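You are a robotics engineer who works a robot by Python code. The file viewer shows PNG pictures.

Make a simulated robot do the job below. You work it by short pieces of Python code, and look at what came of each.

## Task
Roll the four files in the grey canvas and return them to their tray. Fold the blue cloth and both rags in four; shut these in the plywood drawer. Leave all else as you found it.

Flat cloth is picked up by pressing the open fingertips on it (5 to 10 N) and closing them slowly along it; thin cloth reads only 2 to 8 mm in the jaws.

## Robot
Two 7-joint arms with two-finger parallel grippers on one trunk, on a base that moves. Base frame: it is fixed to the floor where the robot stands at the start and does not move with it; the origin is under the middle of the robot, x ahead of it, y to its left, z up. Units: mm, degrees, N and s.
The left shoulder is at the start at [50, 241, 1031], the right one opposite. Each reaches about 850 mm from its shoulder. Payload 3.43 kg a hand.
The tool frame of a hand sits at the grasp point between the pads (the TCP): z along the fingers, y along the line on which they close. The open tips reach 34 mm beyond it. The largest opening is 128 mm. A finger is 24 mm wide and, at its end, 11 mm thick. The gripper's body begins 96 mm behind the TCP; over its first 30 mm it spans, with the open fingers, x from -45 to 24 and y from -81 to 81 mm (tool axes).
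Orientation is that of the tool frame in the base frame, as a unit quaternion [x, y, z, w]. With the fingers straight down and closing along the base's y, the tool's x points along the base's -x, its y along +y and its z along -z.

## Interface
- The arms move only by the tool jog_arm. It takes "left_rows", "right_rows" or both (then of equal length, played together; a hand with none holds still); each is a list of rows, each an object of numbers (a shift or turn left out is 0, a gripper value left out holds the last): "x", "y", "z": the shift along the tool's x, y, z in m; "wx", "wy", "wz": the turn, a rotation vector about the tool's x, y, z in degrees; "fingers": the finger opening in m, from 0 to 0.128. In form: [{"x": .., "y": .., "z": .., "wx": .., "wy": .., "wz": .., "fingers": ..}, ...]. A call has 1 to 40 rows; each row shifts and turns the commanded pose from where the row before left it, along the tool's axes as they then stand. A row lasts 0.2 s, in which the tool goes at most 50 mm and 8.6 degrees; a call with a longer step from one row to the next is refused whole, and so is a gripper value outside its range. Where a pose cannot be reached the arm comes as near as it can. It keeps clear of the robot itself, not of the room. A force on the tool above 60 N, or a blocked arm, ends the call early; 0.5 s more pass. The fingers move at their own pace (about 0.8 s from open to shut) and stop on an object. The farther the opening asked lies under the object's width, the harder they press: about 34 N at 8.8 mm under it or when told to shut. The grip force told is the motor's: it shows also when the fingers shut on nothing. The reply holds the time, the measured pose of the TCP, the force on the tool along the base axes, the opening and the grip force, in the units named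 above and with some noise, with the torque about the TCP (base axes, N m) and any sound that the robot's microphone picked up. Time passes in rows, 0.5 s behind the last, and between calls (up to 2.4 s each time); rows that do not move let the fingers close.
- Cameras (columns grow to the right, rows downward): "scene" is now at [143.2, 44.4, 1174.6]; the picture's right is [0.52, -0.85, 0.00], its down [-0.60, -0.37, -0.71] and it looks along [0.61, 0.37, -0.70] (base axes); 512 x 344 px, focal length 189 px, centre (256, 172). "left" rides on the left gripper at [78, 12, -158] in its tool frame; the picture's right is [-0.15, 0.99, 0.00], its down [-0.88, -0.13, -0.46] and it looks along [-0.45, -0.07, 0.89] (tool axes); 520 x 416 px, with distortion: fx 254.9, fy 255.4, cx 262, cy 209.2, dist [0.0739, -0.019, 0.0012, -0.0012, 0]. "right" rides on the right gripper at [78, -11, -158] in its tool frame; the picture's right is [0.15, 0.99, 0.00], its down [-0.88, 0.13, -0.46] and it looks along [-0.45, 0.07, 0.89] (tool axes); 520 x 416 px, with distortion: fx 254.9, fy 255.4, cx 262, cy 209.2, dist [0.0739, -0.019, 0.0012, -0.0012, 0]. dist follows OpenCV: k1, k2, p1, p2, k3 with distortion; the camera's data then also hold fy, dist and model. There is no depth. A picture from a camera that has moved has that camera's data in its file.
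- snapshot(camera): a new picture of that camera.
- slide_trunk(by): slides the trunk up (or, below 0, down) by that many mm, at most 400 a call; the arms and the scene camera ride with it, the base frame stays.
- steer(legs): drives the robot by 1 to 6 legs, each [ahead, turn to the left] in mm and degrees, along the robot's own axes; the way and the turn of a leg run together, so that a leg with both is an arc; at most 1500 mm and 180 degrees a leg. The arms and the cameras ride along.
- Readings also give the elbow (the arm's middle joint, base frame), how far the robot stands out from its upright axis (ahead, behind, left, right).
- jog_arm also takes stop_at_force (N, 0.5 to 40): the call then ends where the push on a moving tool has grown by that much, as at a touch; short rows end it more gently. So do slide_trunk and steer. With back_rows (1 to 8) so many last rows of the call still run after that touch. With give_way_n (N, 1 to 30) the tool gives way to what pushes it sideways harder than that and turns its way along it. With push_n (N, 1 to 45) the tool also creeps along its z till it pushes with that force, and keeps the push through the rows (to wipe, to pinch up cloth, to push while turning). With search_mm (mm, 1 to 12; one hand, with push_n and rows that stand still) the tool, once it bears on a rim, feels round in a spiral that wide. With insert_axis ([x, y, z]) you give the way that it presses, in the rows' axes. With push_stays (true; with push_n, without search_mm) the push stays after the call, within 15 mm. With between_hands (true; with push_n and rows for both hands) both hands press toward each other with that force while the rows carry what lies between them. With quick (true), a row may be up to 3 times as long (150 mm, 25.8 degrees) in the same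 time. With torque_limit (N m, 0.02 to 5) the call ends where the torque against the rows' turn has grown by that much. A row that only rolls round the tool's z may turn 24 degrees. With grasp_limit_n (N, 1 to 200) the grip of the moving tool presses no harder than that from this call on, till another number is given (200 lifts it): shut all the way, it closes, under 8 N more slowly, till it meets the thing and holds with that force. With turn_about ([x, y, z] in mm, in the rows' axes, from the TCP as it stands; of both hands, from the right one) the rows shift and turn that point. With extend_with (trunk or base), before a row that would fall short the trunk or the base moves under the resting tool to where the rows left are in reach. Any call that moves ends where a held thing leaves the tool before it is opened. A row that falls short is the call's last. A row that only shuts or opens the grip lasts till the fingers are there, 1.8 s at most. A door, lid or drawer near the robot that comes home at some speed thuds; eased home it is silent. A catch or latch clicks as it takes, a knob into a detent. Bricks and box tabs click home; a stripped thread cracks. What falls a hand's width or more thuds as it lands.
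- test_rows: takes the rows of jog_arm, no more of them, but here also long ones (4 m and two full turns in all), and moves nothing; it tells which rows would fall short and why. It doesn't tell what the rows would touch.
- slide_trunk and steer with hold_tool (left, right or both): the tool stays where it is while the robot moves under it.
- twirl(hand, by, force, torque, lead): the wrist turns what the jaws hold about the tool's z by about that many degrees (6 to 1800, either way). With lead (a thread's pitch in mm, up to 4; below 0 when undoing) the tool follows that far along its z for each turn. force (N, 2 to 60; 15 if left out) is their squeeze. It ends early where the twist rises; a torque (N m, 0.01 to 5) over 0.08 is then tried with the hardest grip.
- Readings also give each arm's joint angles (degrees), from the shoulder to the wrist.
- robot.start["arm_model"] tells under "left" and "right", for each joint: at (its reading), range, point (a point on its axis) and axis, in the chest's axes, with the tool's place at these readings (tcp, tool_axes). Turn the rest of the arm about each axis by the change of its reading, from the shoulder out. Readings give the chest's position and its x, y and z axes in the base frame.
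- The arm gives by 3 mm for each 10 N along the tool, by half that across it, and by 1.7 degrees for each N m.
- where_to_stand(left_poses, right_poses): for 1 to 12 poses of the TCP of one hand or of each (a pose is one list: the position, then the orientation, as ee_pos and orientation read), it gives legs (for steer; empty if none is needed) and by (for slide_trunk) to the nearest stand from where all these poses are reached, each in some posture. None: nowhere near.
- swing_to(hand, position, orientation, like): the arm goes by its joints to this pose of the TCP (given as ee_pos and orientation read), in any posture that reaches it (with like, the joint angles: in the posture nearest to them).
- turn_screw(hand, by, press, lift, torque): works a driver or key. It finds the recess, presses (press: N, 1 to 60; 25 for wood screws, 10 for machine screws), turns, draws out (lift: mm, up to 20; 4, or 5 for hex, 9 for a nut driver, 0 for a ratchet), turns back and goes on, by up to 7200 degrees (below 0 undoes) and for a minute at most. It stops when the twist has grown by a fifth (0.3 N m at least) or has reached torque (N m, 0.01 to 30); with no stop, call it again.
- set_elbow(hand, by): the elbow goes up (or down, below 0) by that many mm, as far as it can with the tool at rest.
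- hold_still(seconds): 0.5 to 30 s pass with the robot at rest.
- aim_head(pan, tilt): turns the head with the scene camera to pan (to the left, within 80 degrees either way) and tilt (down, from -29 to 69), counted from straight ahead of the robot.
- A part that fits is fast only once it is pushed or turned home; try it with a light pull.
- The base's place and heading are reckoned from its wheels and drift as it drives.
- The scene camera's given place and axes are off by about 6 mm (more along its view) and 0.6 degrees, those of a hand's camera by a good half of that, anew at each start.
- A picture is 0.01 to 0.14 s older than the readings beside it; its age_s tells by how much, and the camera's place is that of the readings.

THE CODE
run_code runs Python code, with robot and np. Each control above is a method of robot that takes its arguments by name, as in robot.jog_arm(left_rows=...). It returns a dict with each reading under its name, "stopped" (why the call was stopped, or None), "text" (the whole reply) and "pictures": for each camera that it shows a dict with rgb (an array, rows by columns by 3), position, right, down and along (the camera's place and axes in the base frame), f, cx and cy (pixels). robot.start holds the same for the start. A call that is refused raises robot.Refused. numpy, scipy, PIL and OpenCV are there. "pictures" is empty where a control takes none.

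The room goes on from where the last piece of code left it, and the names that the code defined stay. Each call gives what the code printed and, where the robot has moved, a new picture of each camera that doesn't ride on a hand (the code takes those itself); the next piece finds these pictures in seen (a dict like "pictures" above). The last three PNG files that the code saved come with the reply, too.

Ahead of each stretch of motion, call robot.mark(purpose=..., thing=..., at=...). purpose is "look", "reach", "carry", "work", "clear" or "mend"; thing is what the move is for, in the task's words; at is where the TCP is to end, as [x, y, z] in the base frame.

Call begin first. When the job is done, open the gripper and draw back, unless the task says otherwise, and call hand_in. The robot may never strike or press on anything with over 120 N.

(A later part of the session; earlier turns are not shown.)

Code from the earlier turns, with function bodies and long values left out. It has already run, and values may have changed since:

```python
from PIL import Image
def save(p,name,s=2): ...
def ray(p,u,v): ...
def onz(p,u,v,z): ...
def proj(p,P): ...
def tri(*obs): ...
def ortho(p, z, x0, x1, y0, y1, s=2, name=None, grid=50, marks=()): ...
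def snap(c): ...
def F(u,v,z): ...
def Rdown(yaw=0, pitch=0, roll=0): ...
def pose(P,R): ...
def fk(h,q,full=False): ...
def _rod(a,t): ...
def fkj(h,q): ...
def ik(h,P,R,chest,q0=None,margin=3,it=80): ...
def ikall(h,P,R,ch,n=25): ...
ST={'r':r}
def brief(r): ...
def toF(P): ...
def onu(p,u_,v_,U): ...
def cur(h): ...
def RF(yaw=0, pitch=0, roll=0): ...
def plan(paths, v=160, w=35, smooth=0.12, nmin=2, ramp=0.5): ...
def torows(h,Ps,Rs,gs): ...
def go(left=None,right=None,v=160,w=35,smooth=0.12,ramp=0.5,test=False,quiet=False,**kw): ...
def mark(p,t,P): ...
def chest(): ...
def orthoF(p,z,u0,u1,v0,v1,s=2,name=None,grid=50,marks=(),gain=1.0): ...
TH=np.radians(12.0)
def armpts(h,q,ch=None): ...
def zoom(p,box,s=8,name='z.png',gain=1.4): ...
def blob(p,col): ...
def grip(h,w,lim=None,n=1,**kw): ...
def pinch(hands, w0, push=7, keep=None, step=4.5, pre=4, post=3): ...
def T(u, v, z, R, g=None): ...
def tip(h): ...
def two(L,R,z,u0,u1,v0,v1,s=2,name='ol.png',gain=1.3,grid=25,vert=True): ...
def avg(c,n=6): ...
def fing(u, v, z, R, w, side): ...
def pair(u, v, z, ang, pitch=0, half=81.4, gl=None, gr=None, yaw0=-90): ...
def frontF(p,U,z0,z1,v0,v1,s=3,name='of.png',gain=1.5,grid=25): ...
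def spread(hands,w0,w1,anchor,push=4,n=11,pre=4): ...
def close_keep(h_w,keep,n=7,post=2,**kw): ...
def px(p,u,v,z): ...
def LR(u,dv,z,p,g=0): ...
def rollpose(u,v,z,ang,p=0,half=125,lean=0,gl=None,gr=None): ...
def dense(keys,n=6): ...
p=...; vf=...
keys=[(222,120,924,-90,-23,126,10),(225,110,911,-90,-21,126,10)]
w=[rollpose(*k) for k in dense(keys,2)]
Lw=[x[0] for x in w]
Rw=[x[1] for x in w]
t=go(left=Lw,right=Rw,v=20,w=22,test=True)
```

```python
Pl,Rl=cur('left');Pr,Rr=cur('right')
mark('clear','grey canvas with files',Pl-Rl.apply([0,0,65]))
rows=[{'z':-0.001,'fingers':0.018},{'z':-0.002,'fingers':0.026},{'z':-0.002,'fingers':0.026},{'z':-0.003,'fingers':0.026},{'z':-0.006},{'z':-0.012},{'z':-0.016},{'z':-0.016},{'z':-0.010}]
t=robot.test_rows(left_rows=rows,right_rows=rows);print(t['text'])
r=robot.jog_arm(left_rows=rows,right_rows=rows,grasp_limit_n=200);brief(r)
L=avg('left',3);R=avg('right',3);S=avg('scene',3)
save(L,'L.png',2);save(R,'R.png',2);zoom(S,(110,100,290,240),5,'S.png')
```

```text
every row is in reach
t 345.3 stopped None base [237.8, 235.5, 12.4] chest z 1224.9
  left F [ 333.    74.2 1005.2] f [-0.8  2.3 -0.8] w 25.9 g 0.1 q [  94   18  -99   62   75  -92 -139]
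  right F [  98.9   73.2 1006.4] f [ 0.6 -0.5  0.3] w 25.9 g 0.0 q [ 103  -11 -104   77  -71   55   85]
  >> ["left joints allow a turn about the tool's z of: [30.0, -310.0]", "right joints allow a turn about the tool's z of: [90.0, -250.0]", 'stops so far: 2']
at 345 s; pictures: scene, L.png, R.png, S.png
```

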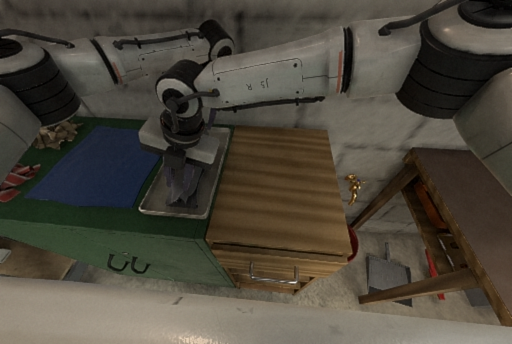

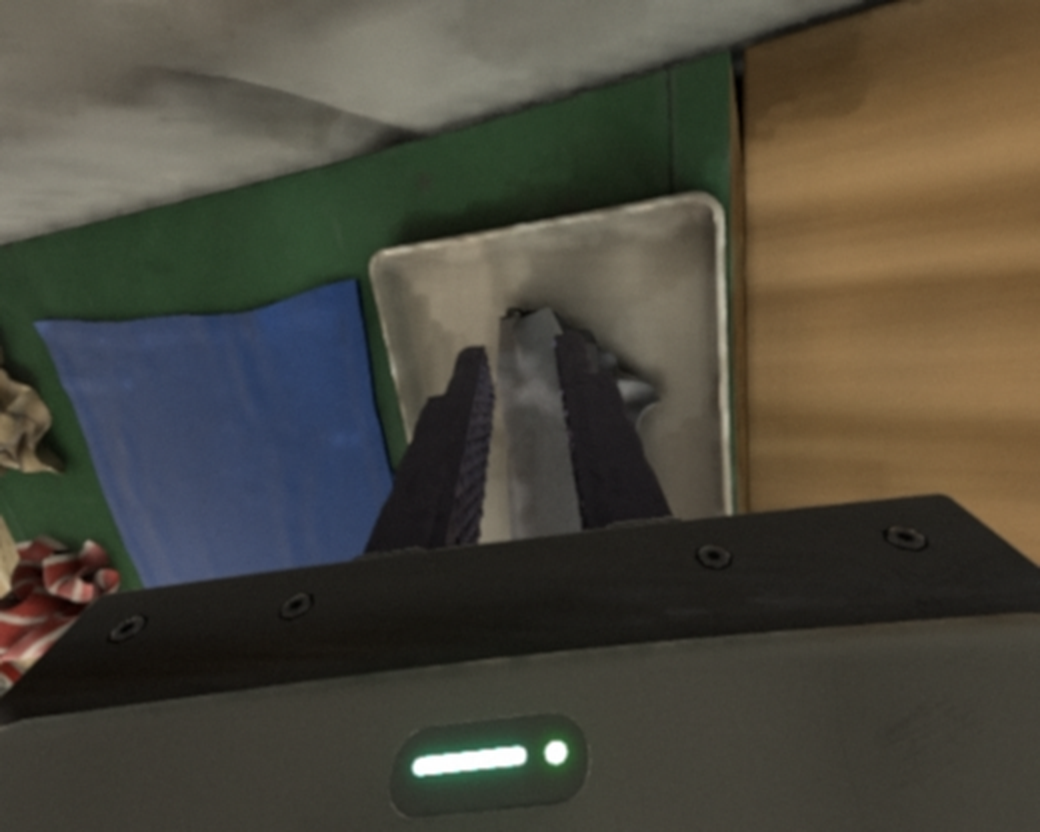

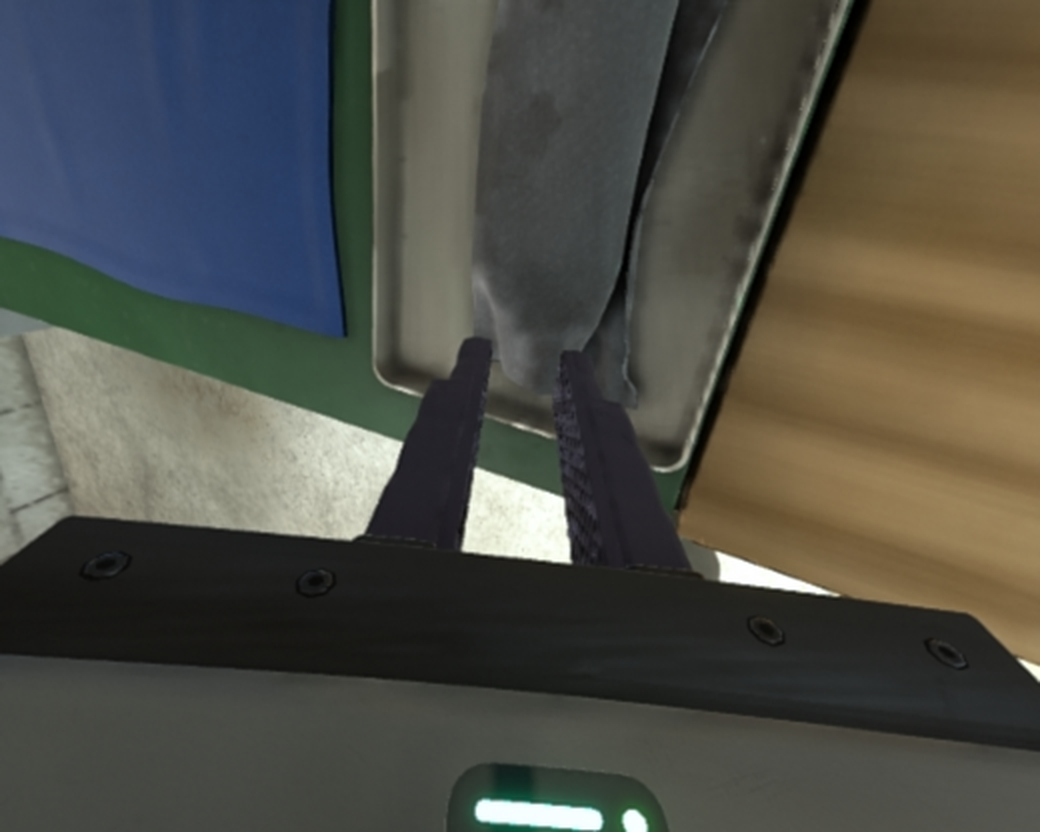

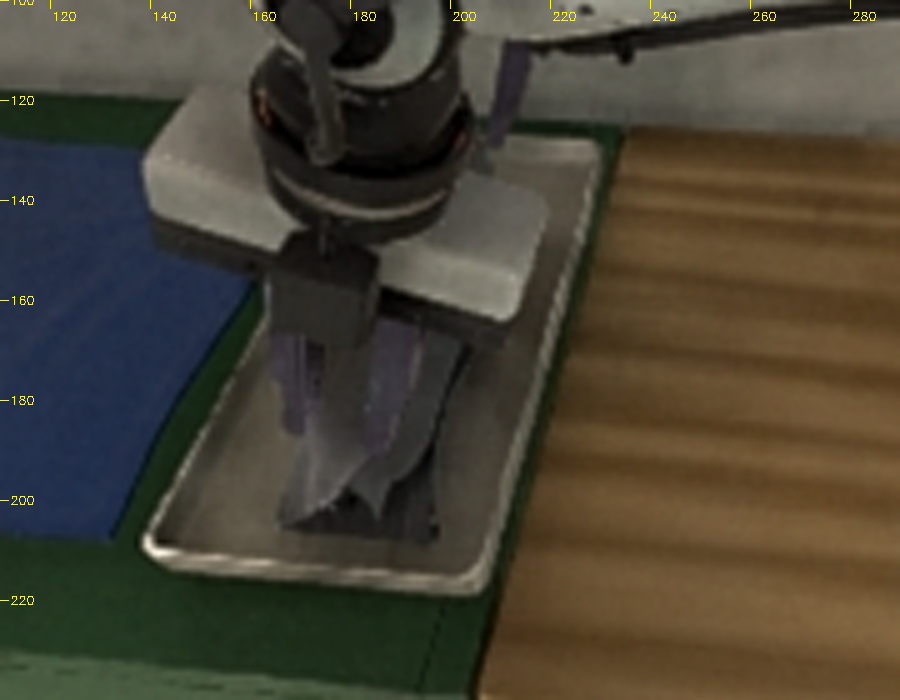

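```python
Lw=[T(290,85,1005,RF(-165,12,12),26),T(160,85,1025,RF(-120,12,4),26),T(30,75,1030,RF(-90,10),26)]
Rw=[T(80,-10,1015,RF(-160,3,14),26),T(45,-200,1030,RF(-120,8,4),26),T(30,-355,1030,RF(-90,10),26)]
t=go(left=Lw,right=Rw,v=220,w=45,test=True)
if 'every row' in t['text']:
    mark('clear','grey canvas with files',Lw[-1][0])
    go(left=Lw,right=Rw,v=220,w=45)
    print(ST['r']['text'])
    S=avg('scene',4);L=avg('left',3)
    save(S,'S.png',2);save(L,'L.png',2);zoom(S,(130,110,260,230),7,'Z.png')
```

```text
14 rows; every row is in reach
t 348.6 stopped None base [237.8, 235.5, 12.4] chest z 1224.9
  left F [  23.8   74.3 1063. ] f [0.5 0.5 1.7] w 25.9 g 0.1 q [100  62 -82 142  96 -95 -11]
  right F [  25.8 -355.5 1065.7] f [-0.5  0.2  0.4] w 25.9 g 0.0 q [ 123   60 -106  142  -80   84  -10]
  >> ["left joints allow a turn about the tool's z of: [160.0, -180.0]", "right joints allow a turn about the tool's z of: [180.0, -160.0]", 'stops so far: 2']
time: 348.6
left_ee_pos: [501.1, 516.4, 1063.0]
left_orientation: [0.628, 0.774, 0.069, 0.054]
left_wrist_force: [0.5, 0.5, 1.7]
left_torque: [-0.2, 0.17, 0.14]
left_gripper_width: 25.9
left_grip_force: 0.1
left_joint angles: [100.0, 62.5, -82.1, 142.1, 96.3, -95.0, -10.7]
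left_elbow: [334.0, 777.0, 1256.0]
right_ee_pos: [592.4, 96.4, 1065.7]
right_orientation: [0.625, 0.776, 0.066, 0.057]
right_wrist_force: [-0.5, 0.2, 0.4]
right_torque: [-0.25, 0.14, 0.03]
right_gripper_width: 25.9
right_grip_force: 0.0
right_joint angles: [123.1, 60.5, -105.9, 142.1, -79.6, 84.4, -10.3]
right_elbow: [538.9, -211.0, 1313.0]
left joints allow a turn about the tool's z of: [160.0, -180.0]
right joints allow a turn about the tool's z of: [180.0, -160.0]
trunk travel left (down, up): [-396.0, 5.0]
robot x, y, heading: [237.8, 235.5, 12.4]
stands out: [360.0, 280.0, 570.0, 560.0]
chest position: [240.5, 236.6, 1224.9]
chest axes: [[0.9762, 0.2167, 0.0], [-0.2167, 0.9762, -0.0001], [0.0, 0.0001, 1.0]]
head pan, tilt: [4.9, 51.9]
stops so far: 2
at 349 s; pictures: scene, S.png, L.png, Z.png
```

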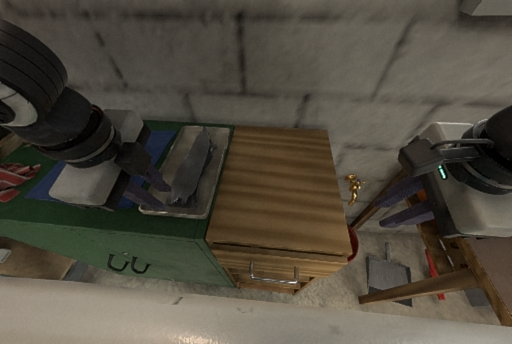

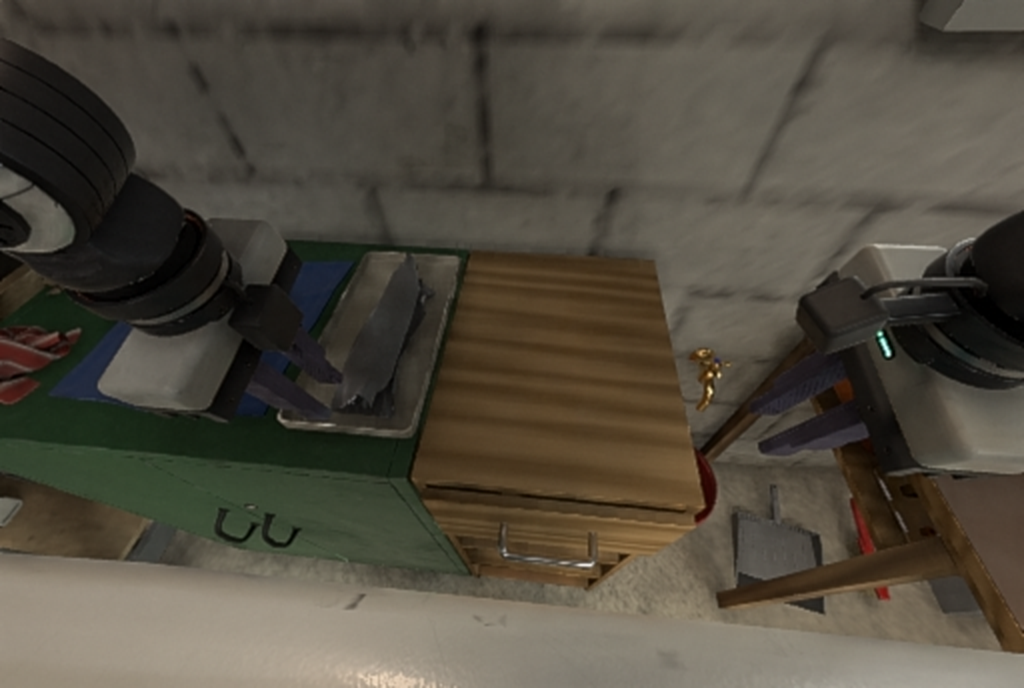

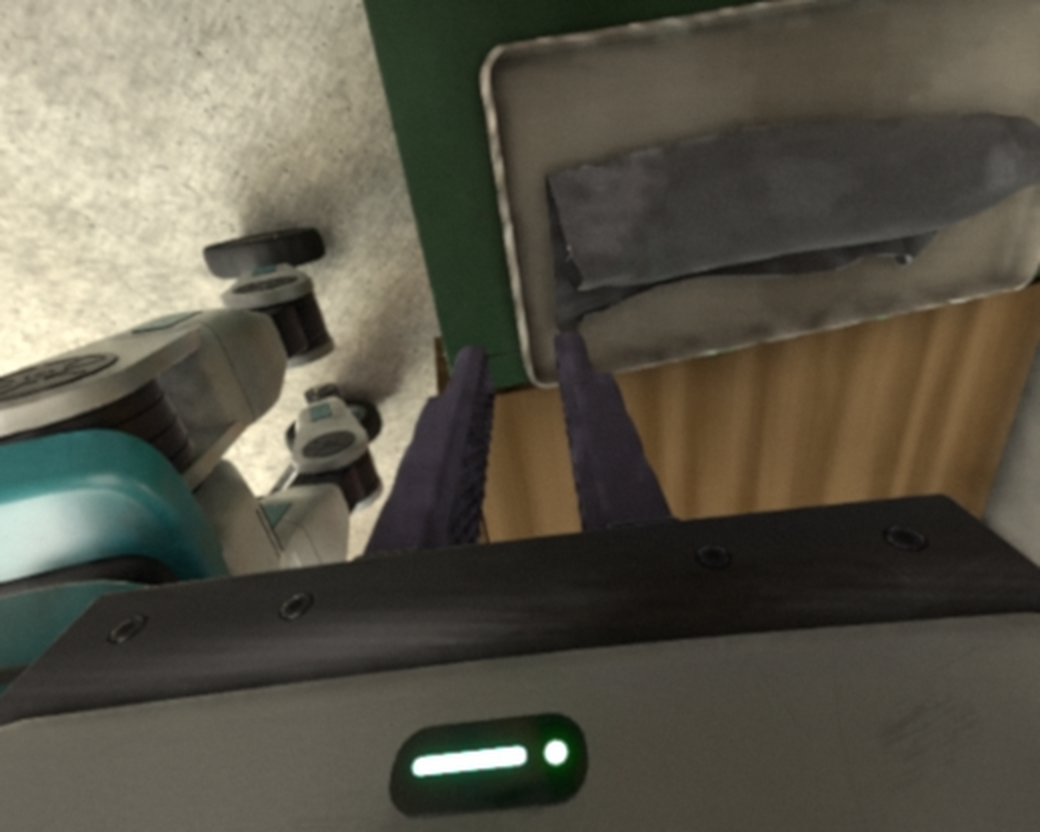

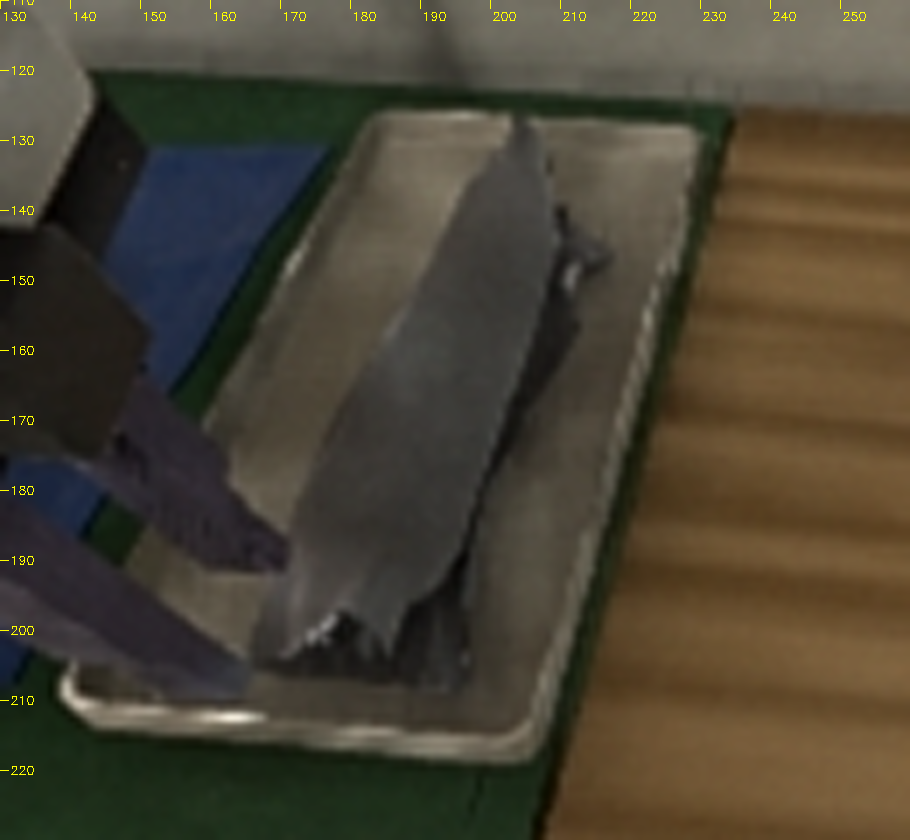

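```python
def baseF():
    b=ST['r']['robot x, y, heading']; p=toF(np.array([b[0],b[1],0.])); return np.array([p[0],p[1],b[2]-np.degrees(TH)])
print(baseF())
mark('reach','blue cloth',F(70,510,1000))
r=robot.steer(legs=[[-195,0],[50,86]]);brief(r);print(baseF())
S=avg('scene',3);L=avg('left',2);R=avg('right',2)
save(S,'S.png',2);save(L,'L.png',1.5) if False else save(L,'L.png',2);save(R,'R.png',2)
```

```text
[-292.2 -145.7    0.4]
t 353.9 stopped None base [81.9, 231.0, 95.7] chest z 1224.9
  left F [-628.8  219.8 1063. ] f [ 1.1 -1.9 -0.2] w 25.9 g 0.0 q [100  62 -82 142  96 -95 -10]
  right F [-202.5  172.  1065.7] f [1.7 0.1 3.2] w 25.9 g 0.1 q [ 123   60 -106  142  -80   84  -10]
  >> ['stops so far: 2']
[-445.6 -117.7   83.7]
at 354 s; pictures: scene, S.png, L.png, R.png
```

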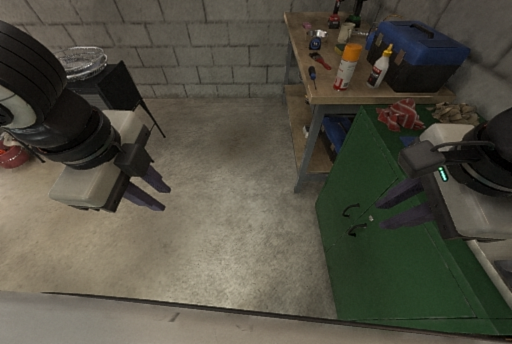

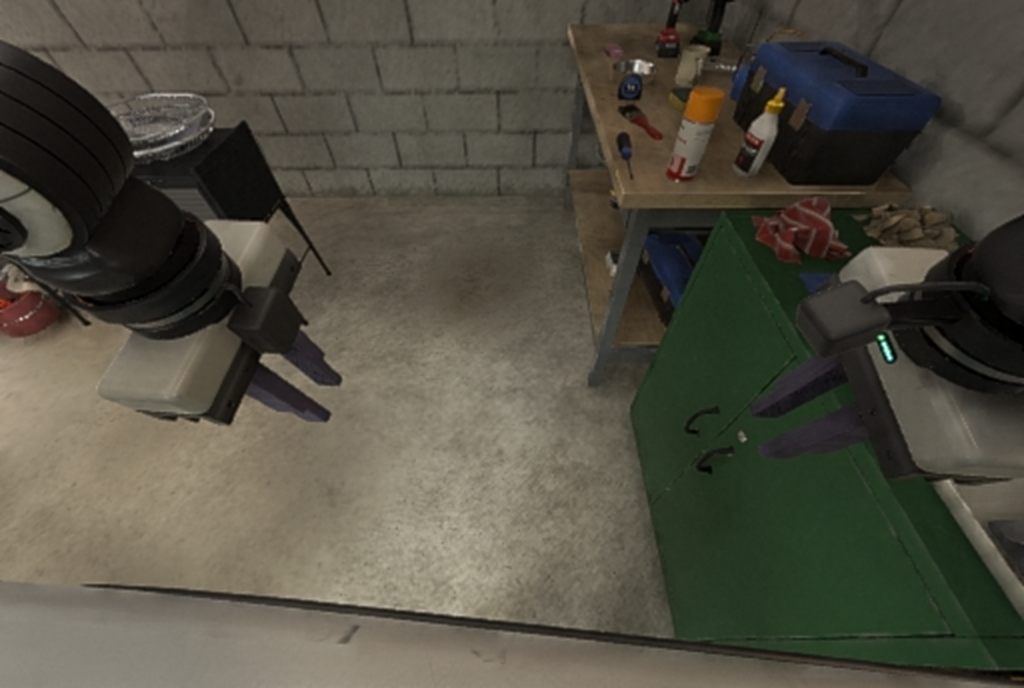

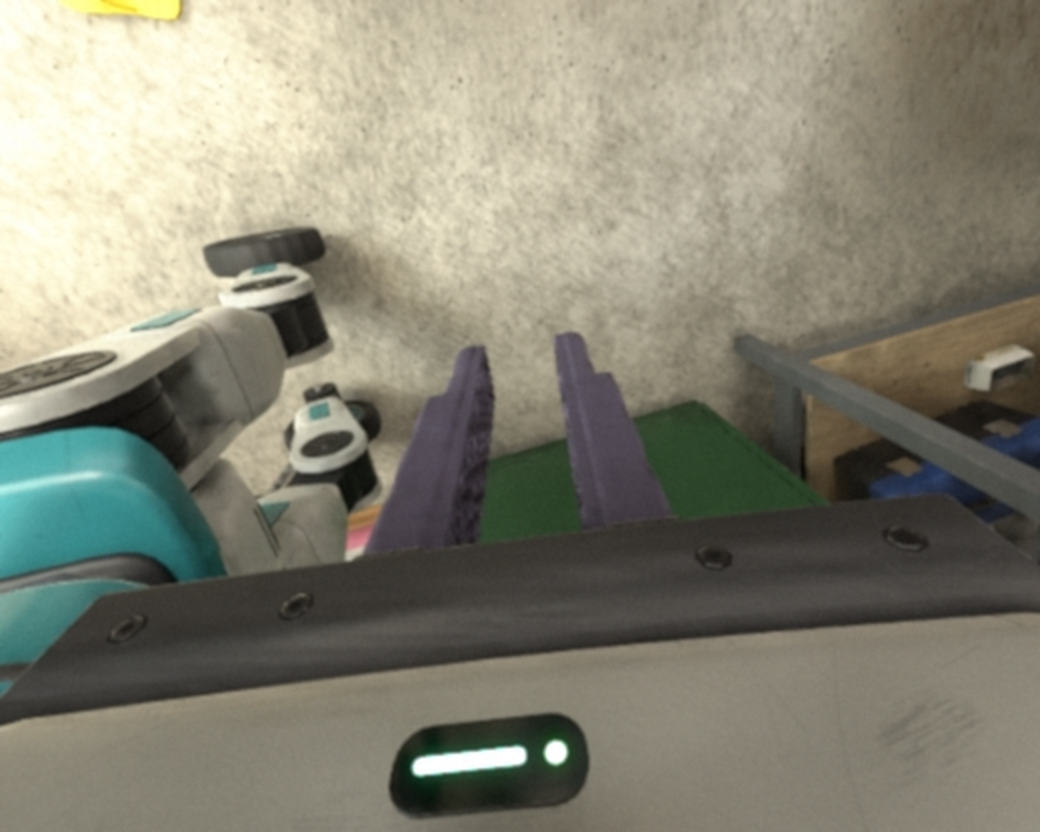

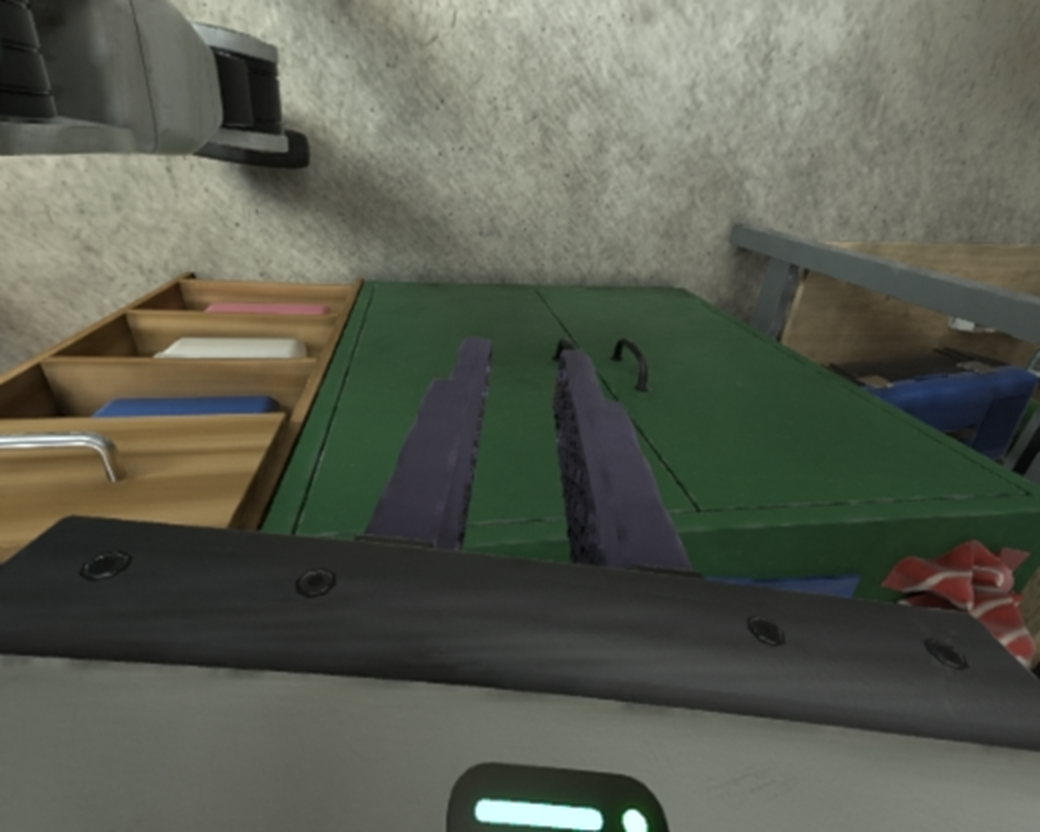

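```python
print('leg foot',px(S,597,384,0),px(R,738,234,0))
print('cab corner floor',px(S,632,410,0),px(R,686,290,0),px(R,362,281,0),' top',px(S,722,209,900.5))
for z in (900,930,960): print(z,'bench corner',px(S,620,200,z),'can foot',px(S,681,176,z),'glue foot',px(S,745,173,z),'box',px(S,790,182,z),px(S,875,184,z))
def onv(p,x,y,V):
    o,d=p['position'],ray(p,x/2,y/2)
    d=np.array(d[1]) if isinstance(d,tuple) else np.array(d)
    a=toF(np.array(o,float)); b=toF(np.array(o,float)+d*100); s=(V-a[1])/(b[1]-a[1]); return a+(b-a)*s
for V in (750,): print('bench corner top',onv(S,620,198,V))
V=px(S,681,176,930)[1]; print('can top',onv(S,708,95,V))
V=px(S,745,173,930)[1]; print('glue top',onv(S,783,88,V))
V=px(S,790,182,930)[1]; print('box top',onv(S,822,110,V),onv(S,940,98,V),onv(S,862,65,V+80))
```

```text
leg foot [-61.4 873.    0. ] [-92.4 891.4   0. ]
cab corner floor [ 59.8 747.7   0. ] [ 41.3 785.2   0. ] [14.5 -8.4 -0. ]  top [ 27.  747.8 900.5]
900 bench corner [-184.3  788.1  900. ] can foot [-19.4 887.7 900. ] glue foot [137.9 898.4 900. ] box [226.  855.3 900. ] [418.2 842.3 900. ]
930 bench corner [-200.9  738.6  930. ] can foot [-46.8 831.7 930. ] glue foot [100.2 841.7 930. ] box [182.5 801.4 930. ] [362.2 789.3 930. ]
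960 bench corner [-217.5  689.1  960. ] can foot [-74.2 775.7 960. ] glue foot [ 62.5 784.9 960. ] box [139.1 747.5 960. ] [306.1 736.2 960. ]
bench corner top [-198.1  750.   927.7]
can top [ -51.6  831.7 1088. ]
glue top [  91.7  841.7 1095.3]
box top [ 160.1  801.4 1071.8] [ 368.3  801.4 1090.2] [ 248.8  881.4 1119.7]
at 354 s; pictures: none, as the robot has not moved
```

```python
r=robot.steer(legs=[[405,0],[125,-84]]);brief(r);print(baseF())
S=avg('scene',4);L=avg('left',3);R=avg('right',3)
save(S,'S.png',2);two(L,R,900.5,-50,480,-100,800,s=1,name='ol.png',grid=50,gain=1.2);orthoF(S,900.5,-50,480,-400,850,s=1,name='o.png',gain=1.3)
```

```text
t 360.0 stopped None base [100.4, 725.1, 14.8] chest z 1224.9
  left F [ -20.2  589.  1062.9] f [-1.1  0.6  0.6] w 25.9 g 0.1 q [100  62 -82 142  96 -95 -10]
  right F [  -4.3  160.3 1065.5] f [-1.1  0.7  2.6] w 25.9 g 0.0 q [ 123   60 -106  142  -80   84  -10]
  >> ['stops so far: 2']
[-324.8  361.8    2.8]
at 360 s; pictures: scene, S.png, ol.png, o.png
```

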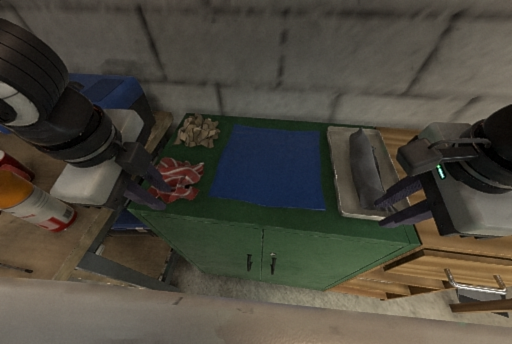

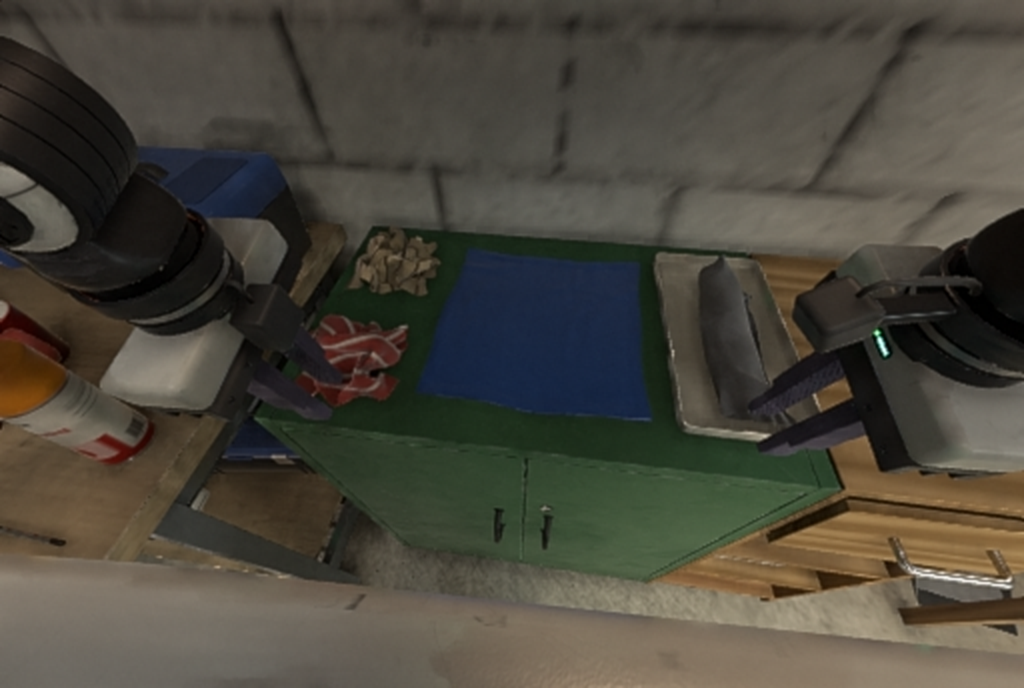

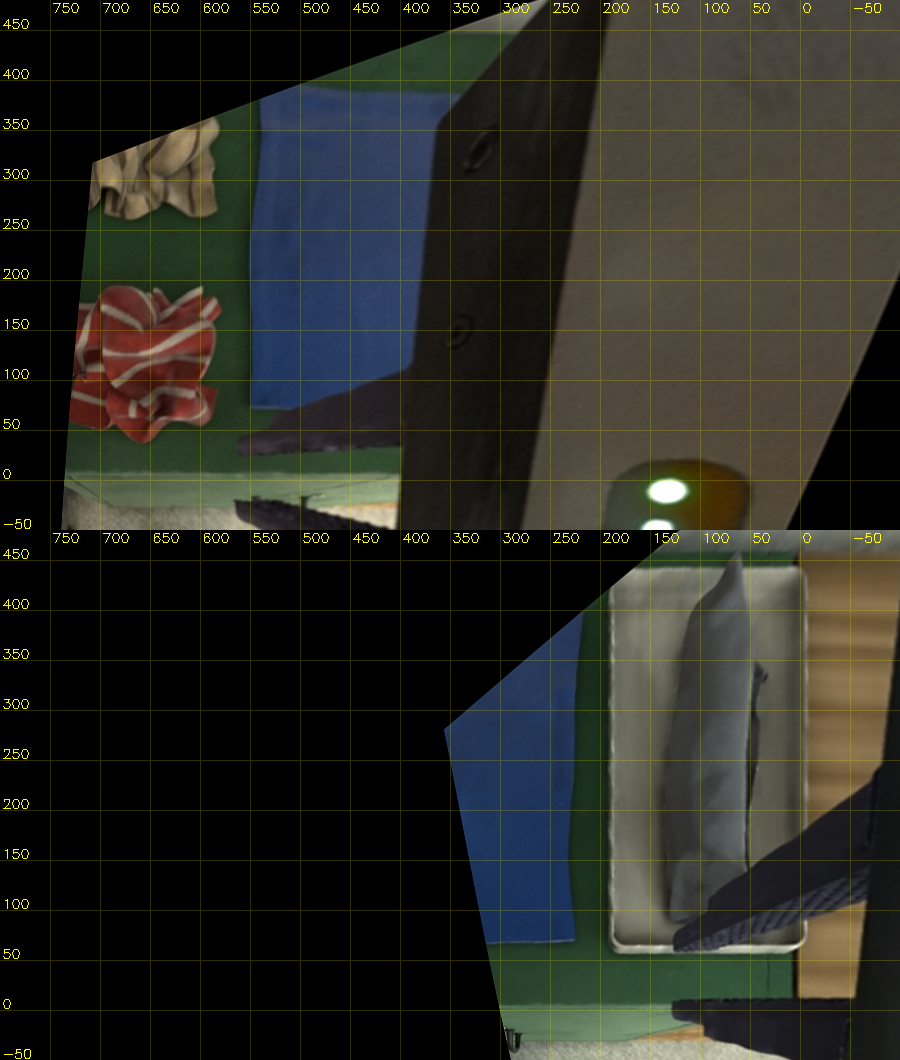

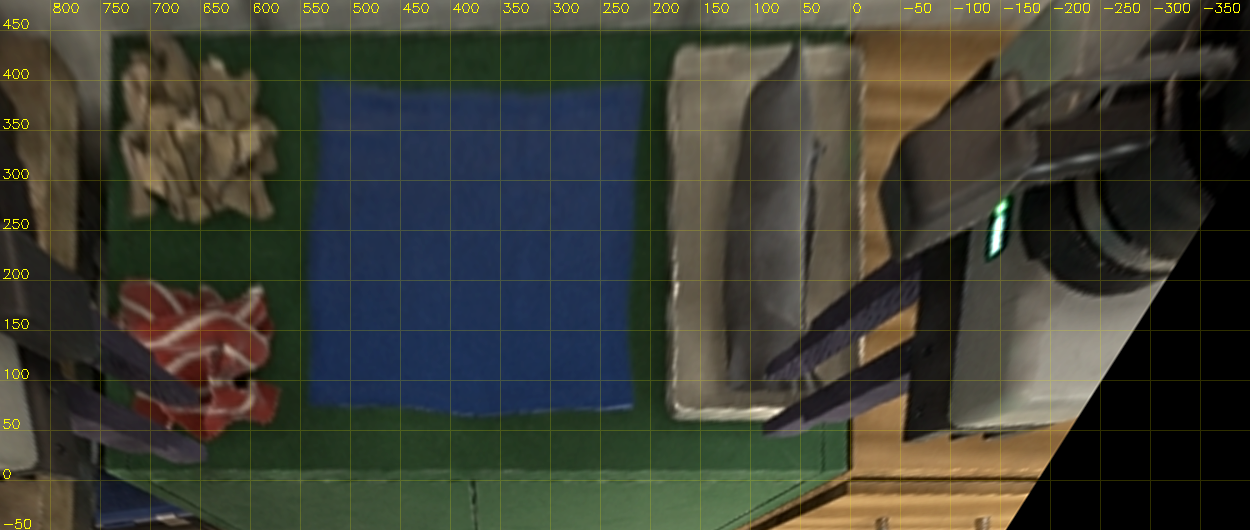

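```python
r=robot.steer(legs=[[66,-2.8]]);brief(r);print(baseF())
S=avg('scene',6);L=avg('left',5);R=avg('right',5)
two(L,R,900.5,-50,480,-100,800,s=1,name='ol.png',grid=50,gain=1.2);orthoF(S,900.5,-50,480,-100,800,s=1.5,name='o.png',gain=1.3);save(L,'L.png',2)
```

```text
t 363.5 stopped stopped in leg 1: the robot was blocked (the scanner: something stands in the base's way); the commanded pose is now the measured one base [139.3, 733.7, 12.3] chest z 1224.9
  left F [  32.5  579.6 1062.8] f [-1.2  0.8  0.8] w 25.9 g 0.1 q [100  62 -82 142  96 -95 -10]
  right F [  33.9  150.7 1065.5] f [-0.2 -1.5  0.2] w 25.9 g 0.1 q [ 123   60 -106  142  -80   84  -10]
  >> ['stops so far: 3', "stopped in leg 1: the robot was blocked (the scanner: something stands in the base's way); the commanded pose is now the measured one"]
[-284.9  362.1    0.3]
at 364 s; pictures: scene, ol.png, o.png, L.png
```

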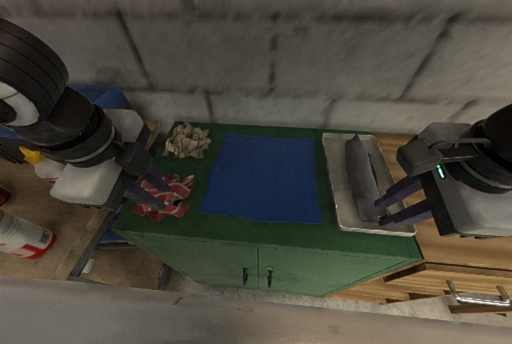

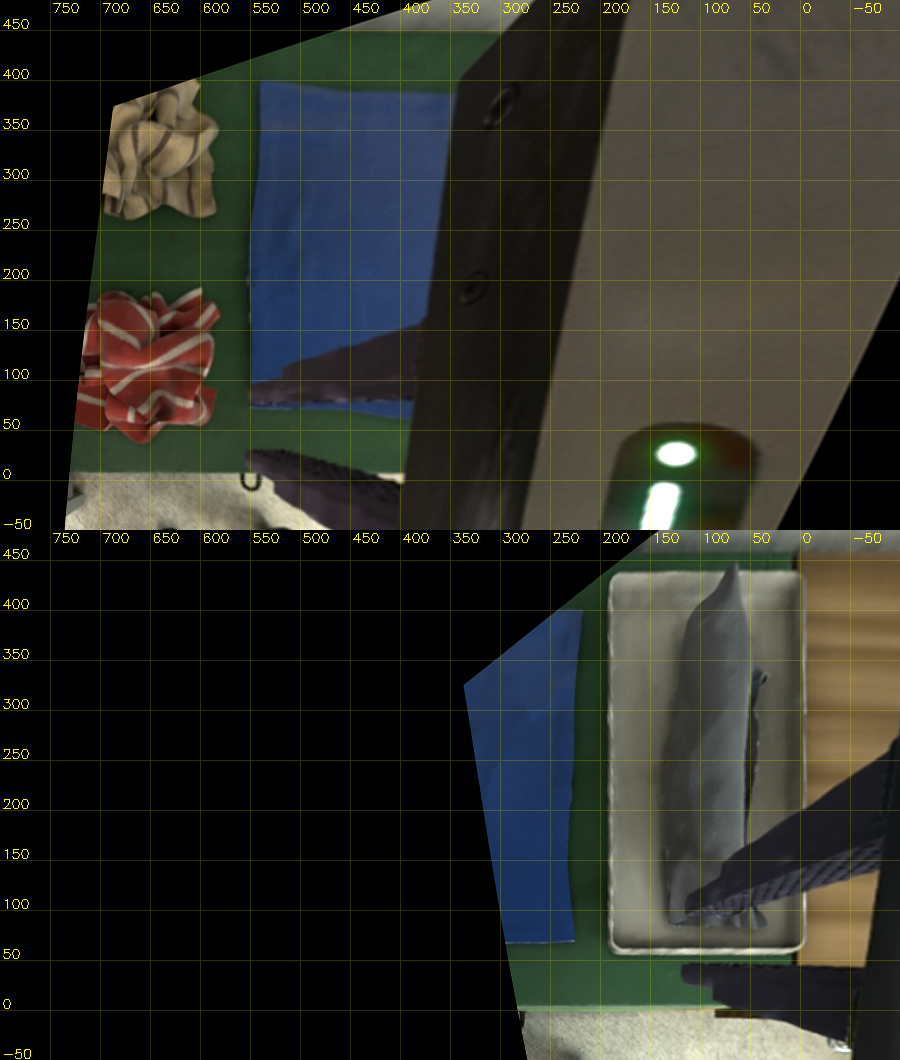

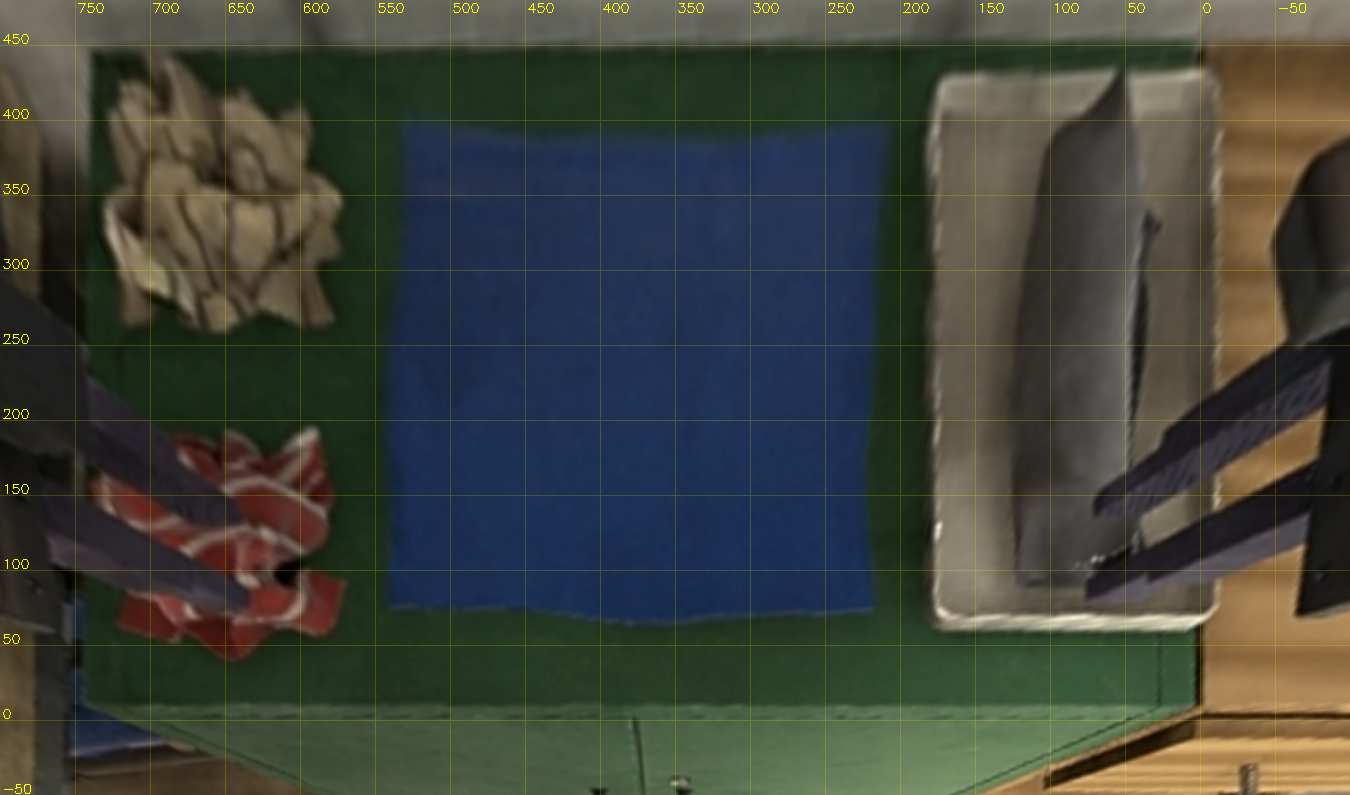

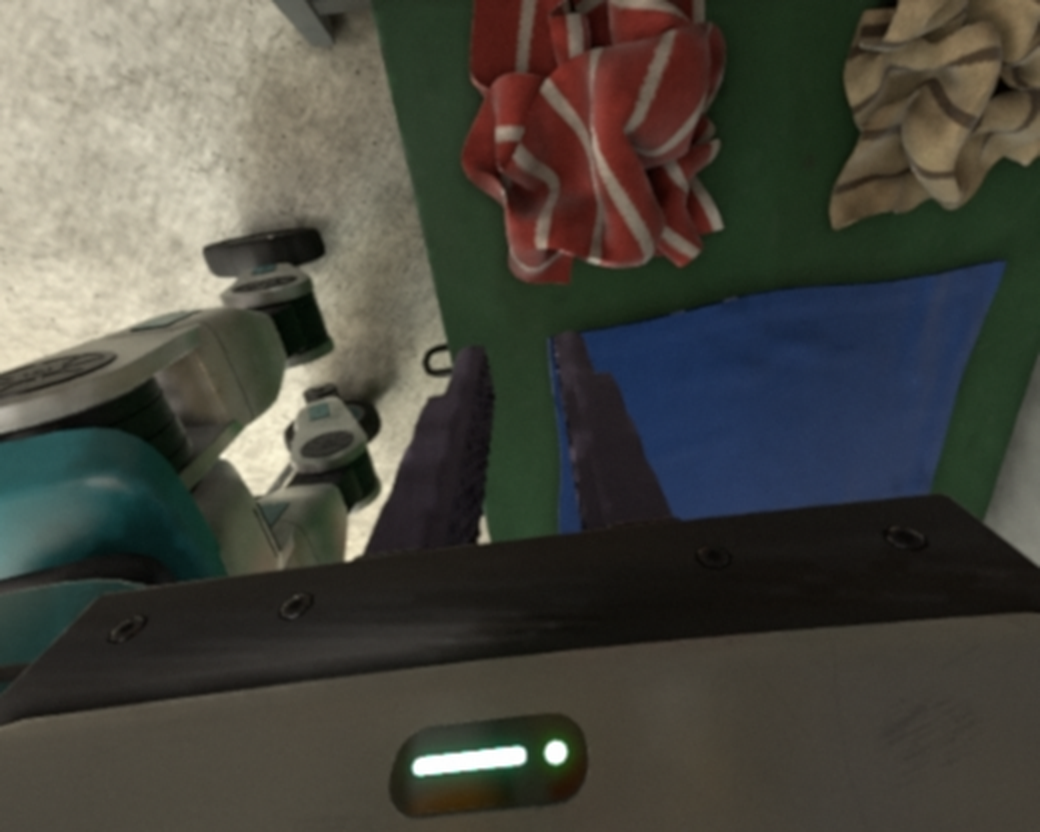

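```python
Rp=RF(-90,2)
Lw=[T(62,548,985,RF(-90,6),30),T(81,529,930,Rp,30)]
Rw=[T(60,212,985,RF(-90,6),30),T(78,246,930,Rp,30)]
t=go(left=Lw,right=Rw,test=True)
if 'every row' in t['text']:
    mark('reach','blue cloth',T(81,529,903,Rp)[0])
    go(left=Lw,right=Rw,v=140,w=30)
    L=avg('left',4);R=avg('right',4)
    a=orthoF(L,902,20,160,470,610,s=5,grid=10,gain=1.6);b=orthoF(R,902,20,160,180,320,s=5,grid=10,gain=1.6)
    Image.fromarray(np.hstack([a,b])).save('ol.png');save(L,'L.png',2)
```

```text
8 rows; every row is in reach
t 365.4 stopped None base [139.3, 733.7, 12.3] chest z 1225.6
  left F [ 79.6 529.  963.7] f [-1.   1.9  0.4] w 30.1 g 0.1 q [ 86  47 -92 126  84 -88 -12]
  right F [ 76.7 245.7 963.6] f [-2.1  0.   2.2] w 30.1 g 0.0 q [ 105   35 -111  123  -88   73   -3]
  >> ["left joints allow a turn about the tool's z of: [160.0, -180.0]", "right joints allow a turn about the tool's z of: [190.0, -160.0]", 'stops so far: 3']
at 365 s; pictures: scene, ol.png, L.png
```

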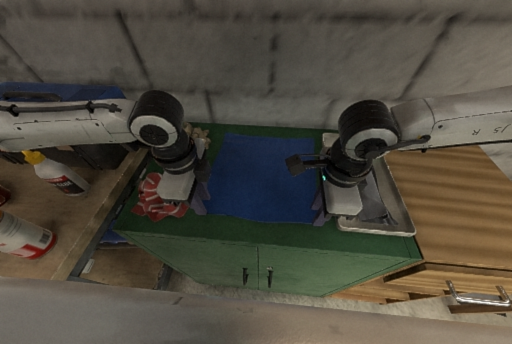

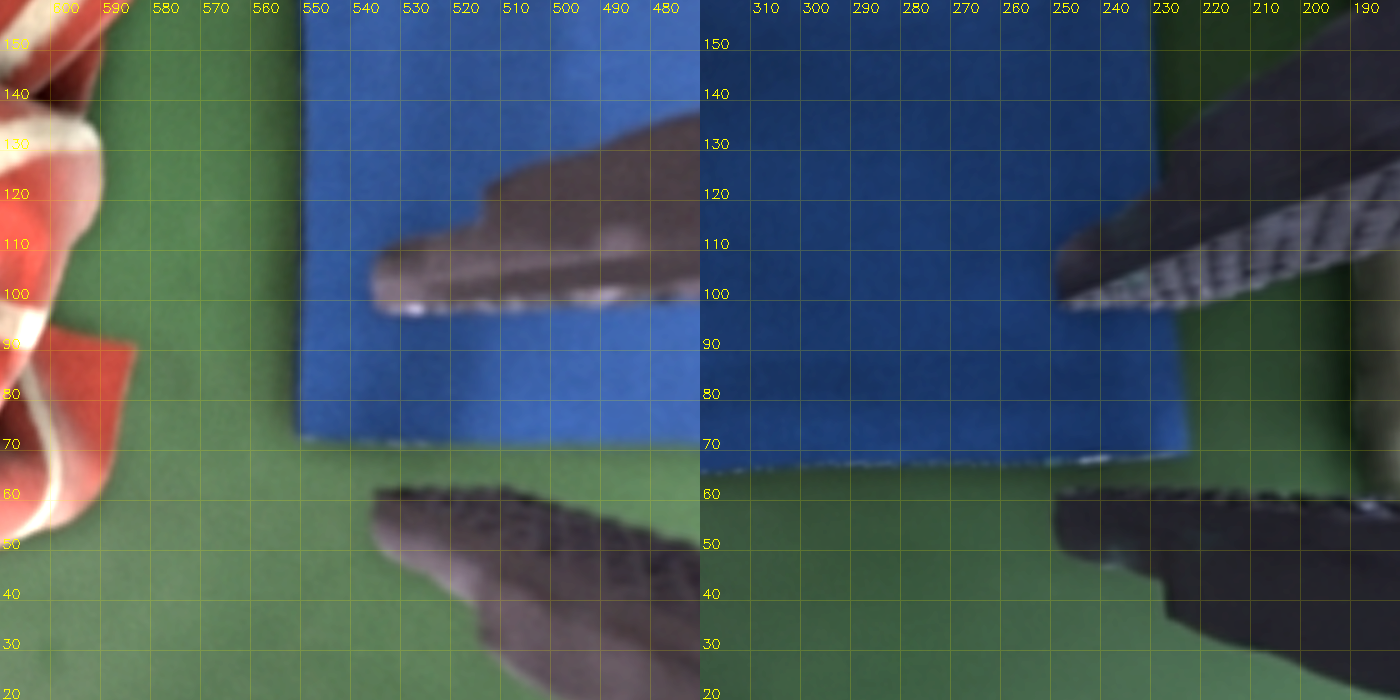

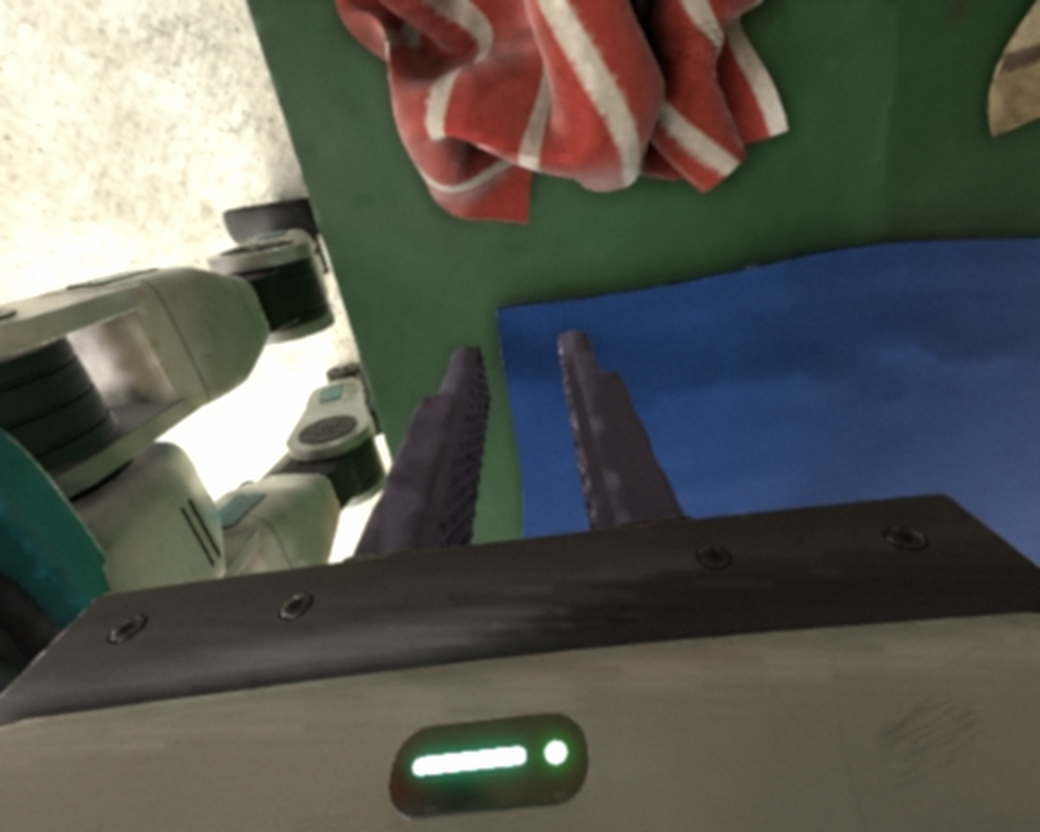

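```python
go(left=[T(81,530,904,Rp,30)],right=[T(78,245,904,Rp,30)],v=60,ramp=0.3,quiet=True)
mark('work','blue cloth',T(95,530,902,Rp)[0])
pinch(['left','right'],30,push=6,keep={'left':1,'right':1},step=3.5,pre=4,post=2)
print(tip('left'),tip('right'))
L=avg('left',3);R=avg('right',3)
zoom(L,(200,110,340,230),6,'L.png',1.6);zoom(R,(200,110,340,230),6,'R.png',2)
```

```text
t 374.5 stopped None base [139.3, 733.7, 12.3] chest z 1225.6
  left F [ 92.8 529.1 936.5] f [-1.9  0.1  5.9] w 3.8 g 28.9 q [ 83  46 -93 122  80 -85 -14]
  right F [ 89.7 245.5 937. ] f [-1.5 -1.1  5.8] w 5.6 g 6.6 q [ 101   34 -113  120  -92   71   -5]
  >> ["left joints allow a turn about the tool's z of: [160.0, -190.0]", "right joints allow a turn about the tool's z of: [170.0, -160.0]", 'stops so far: 3']
[ 94.  529.  902.5] [ 91.  245.6 903. ]
at 375 s; pictures: scene, L.png, R.png
```

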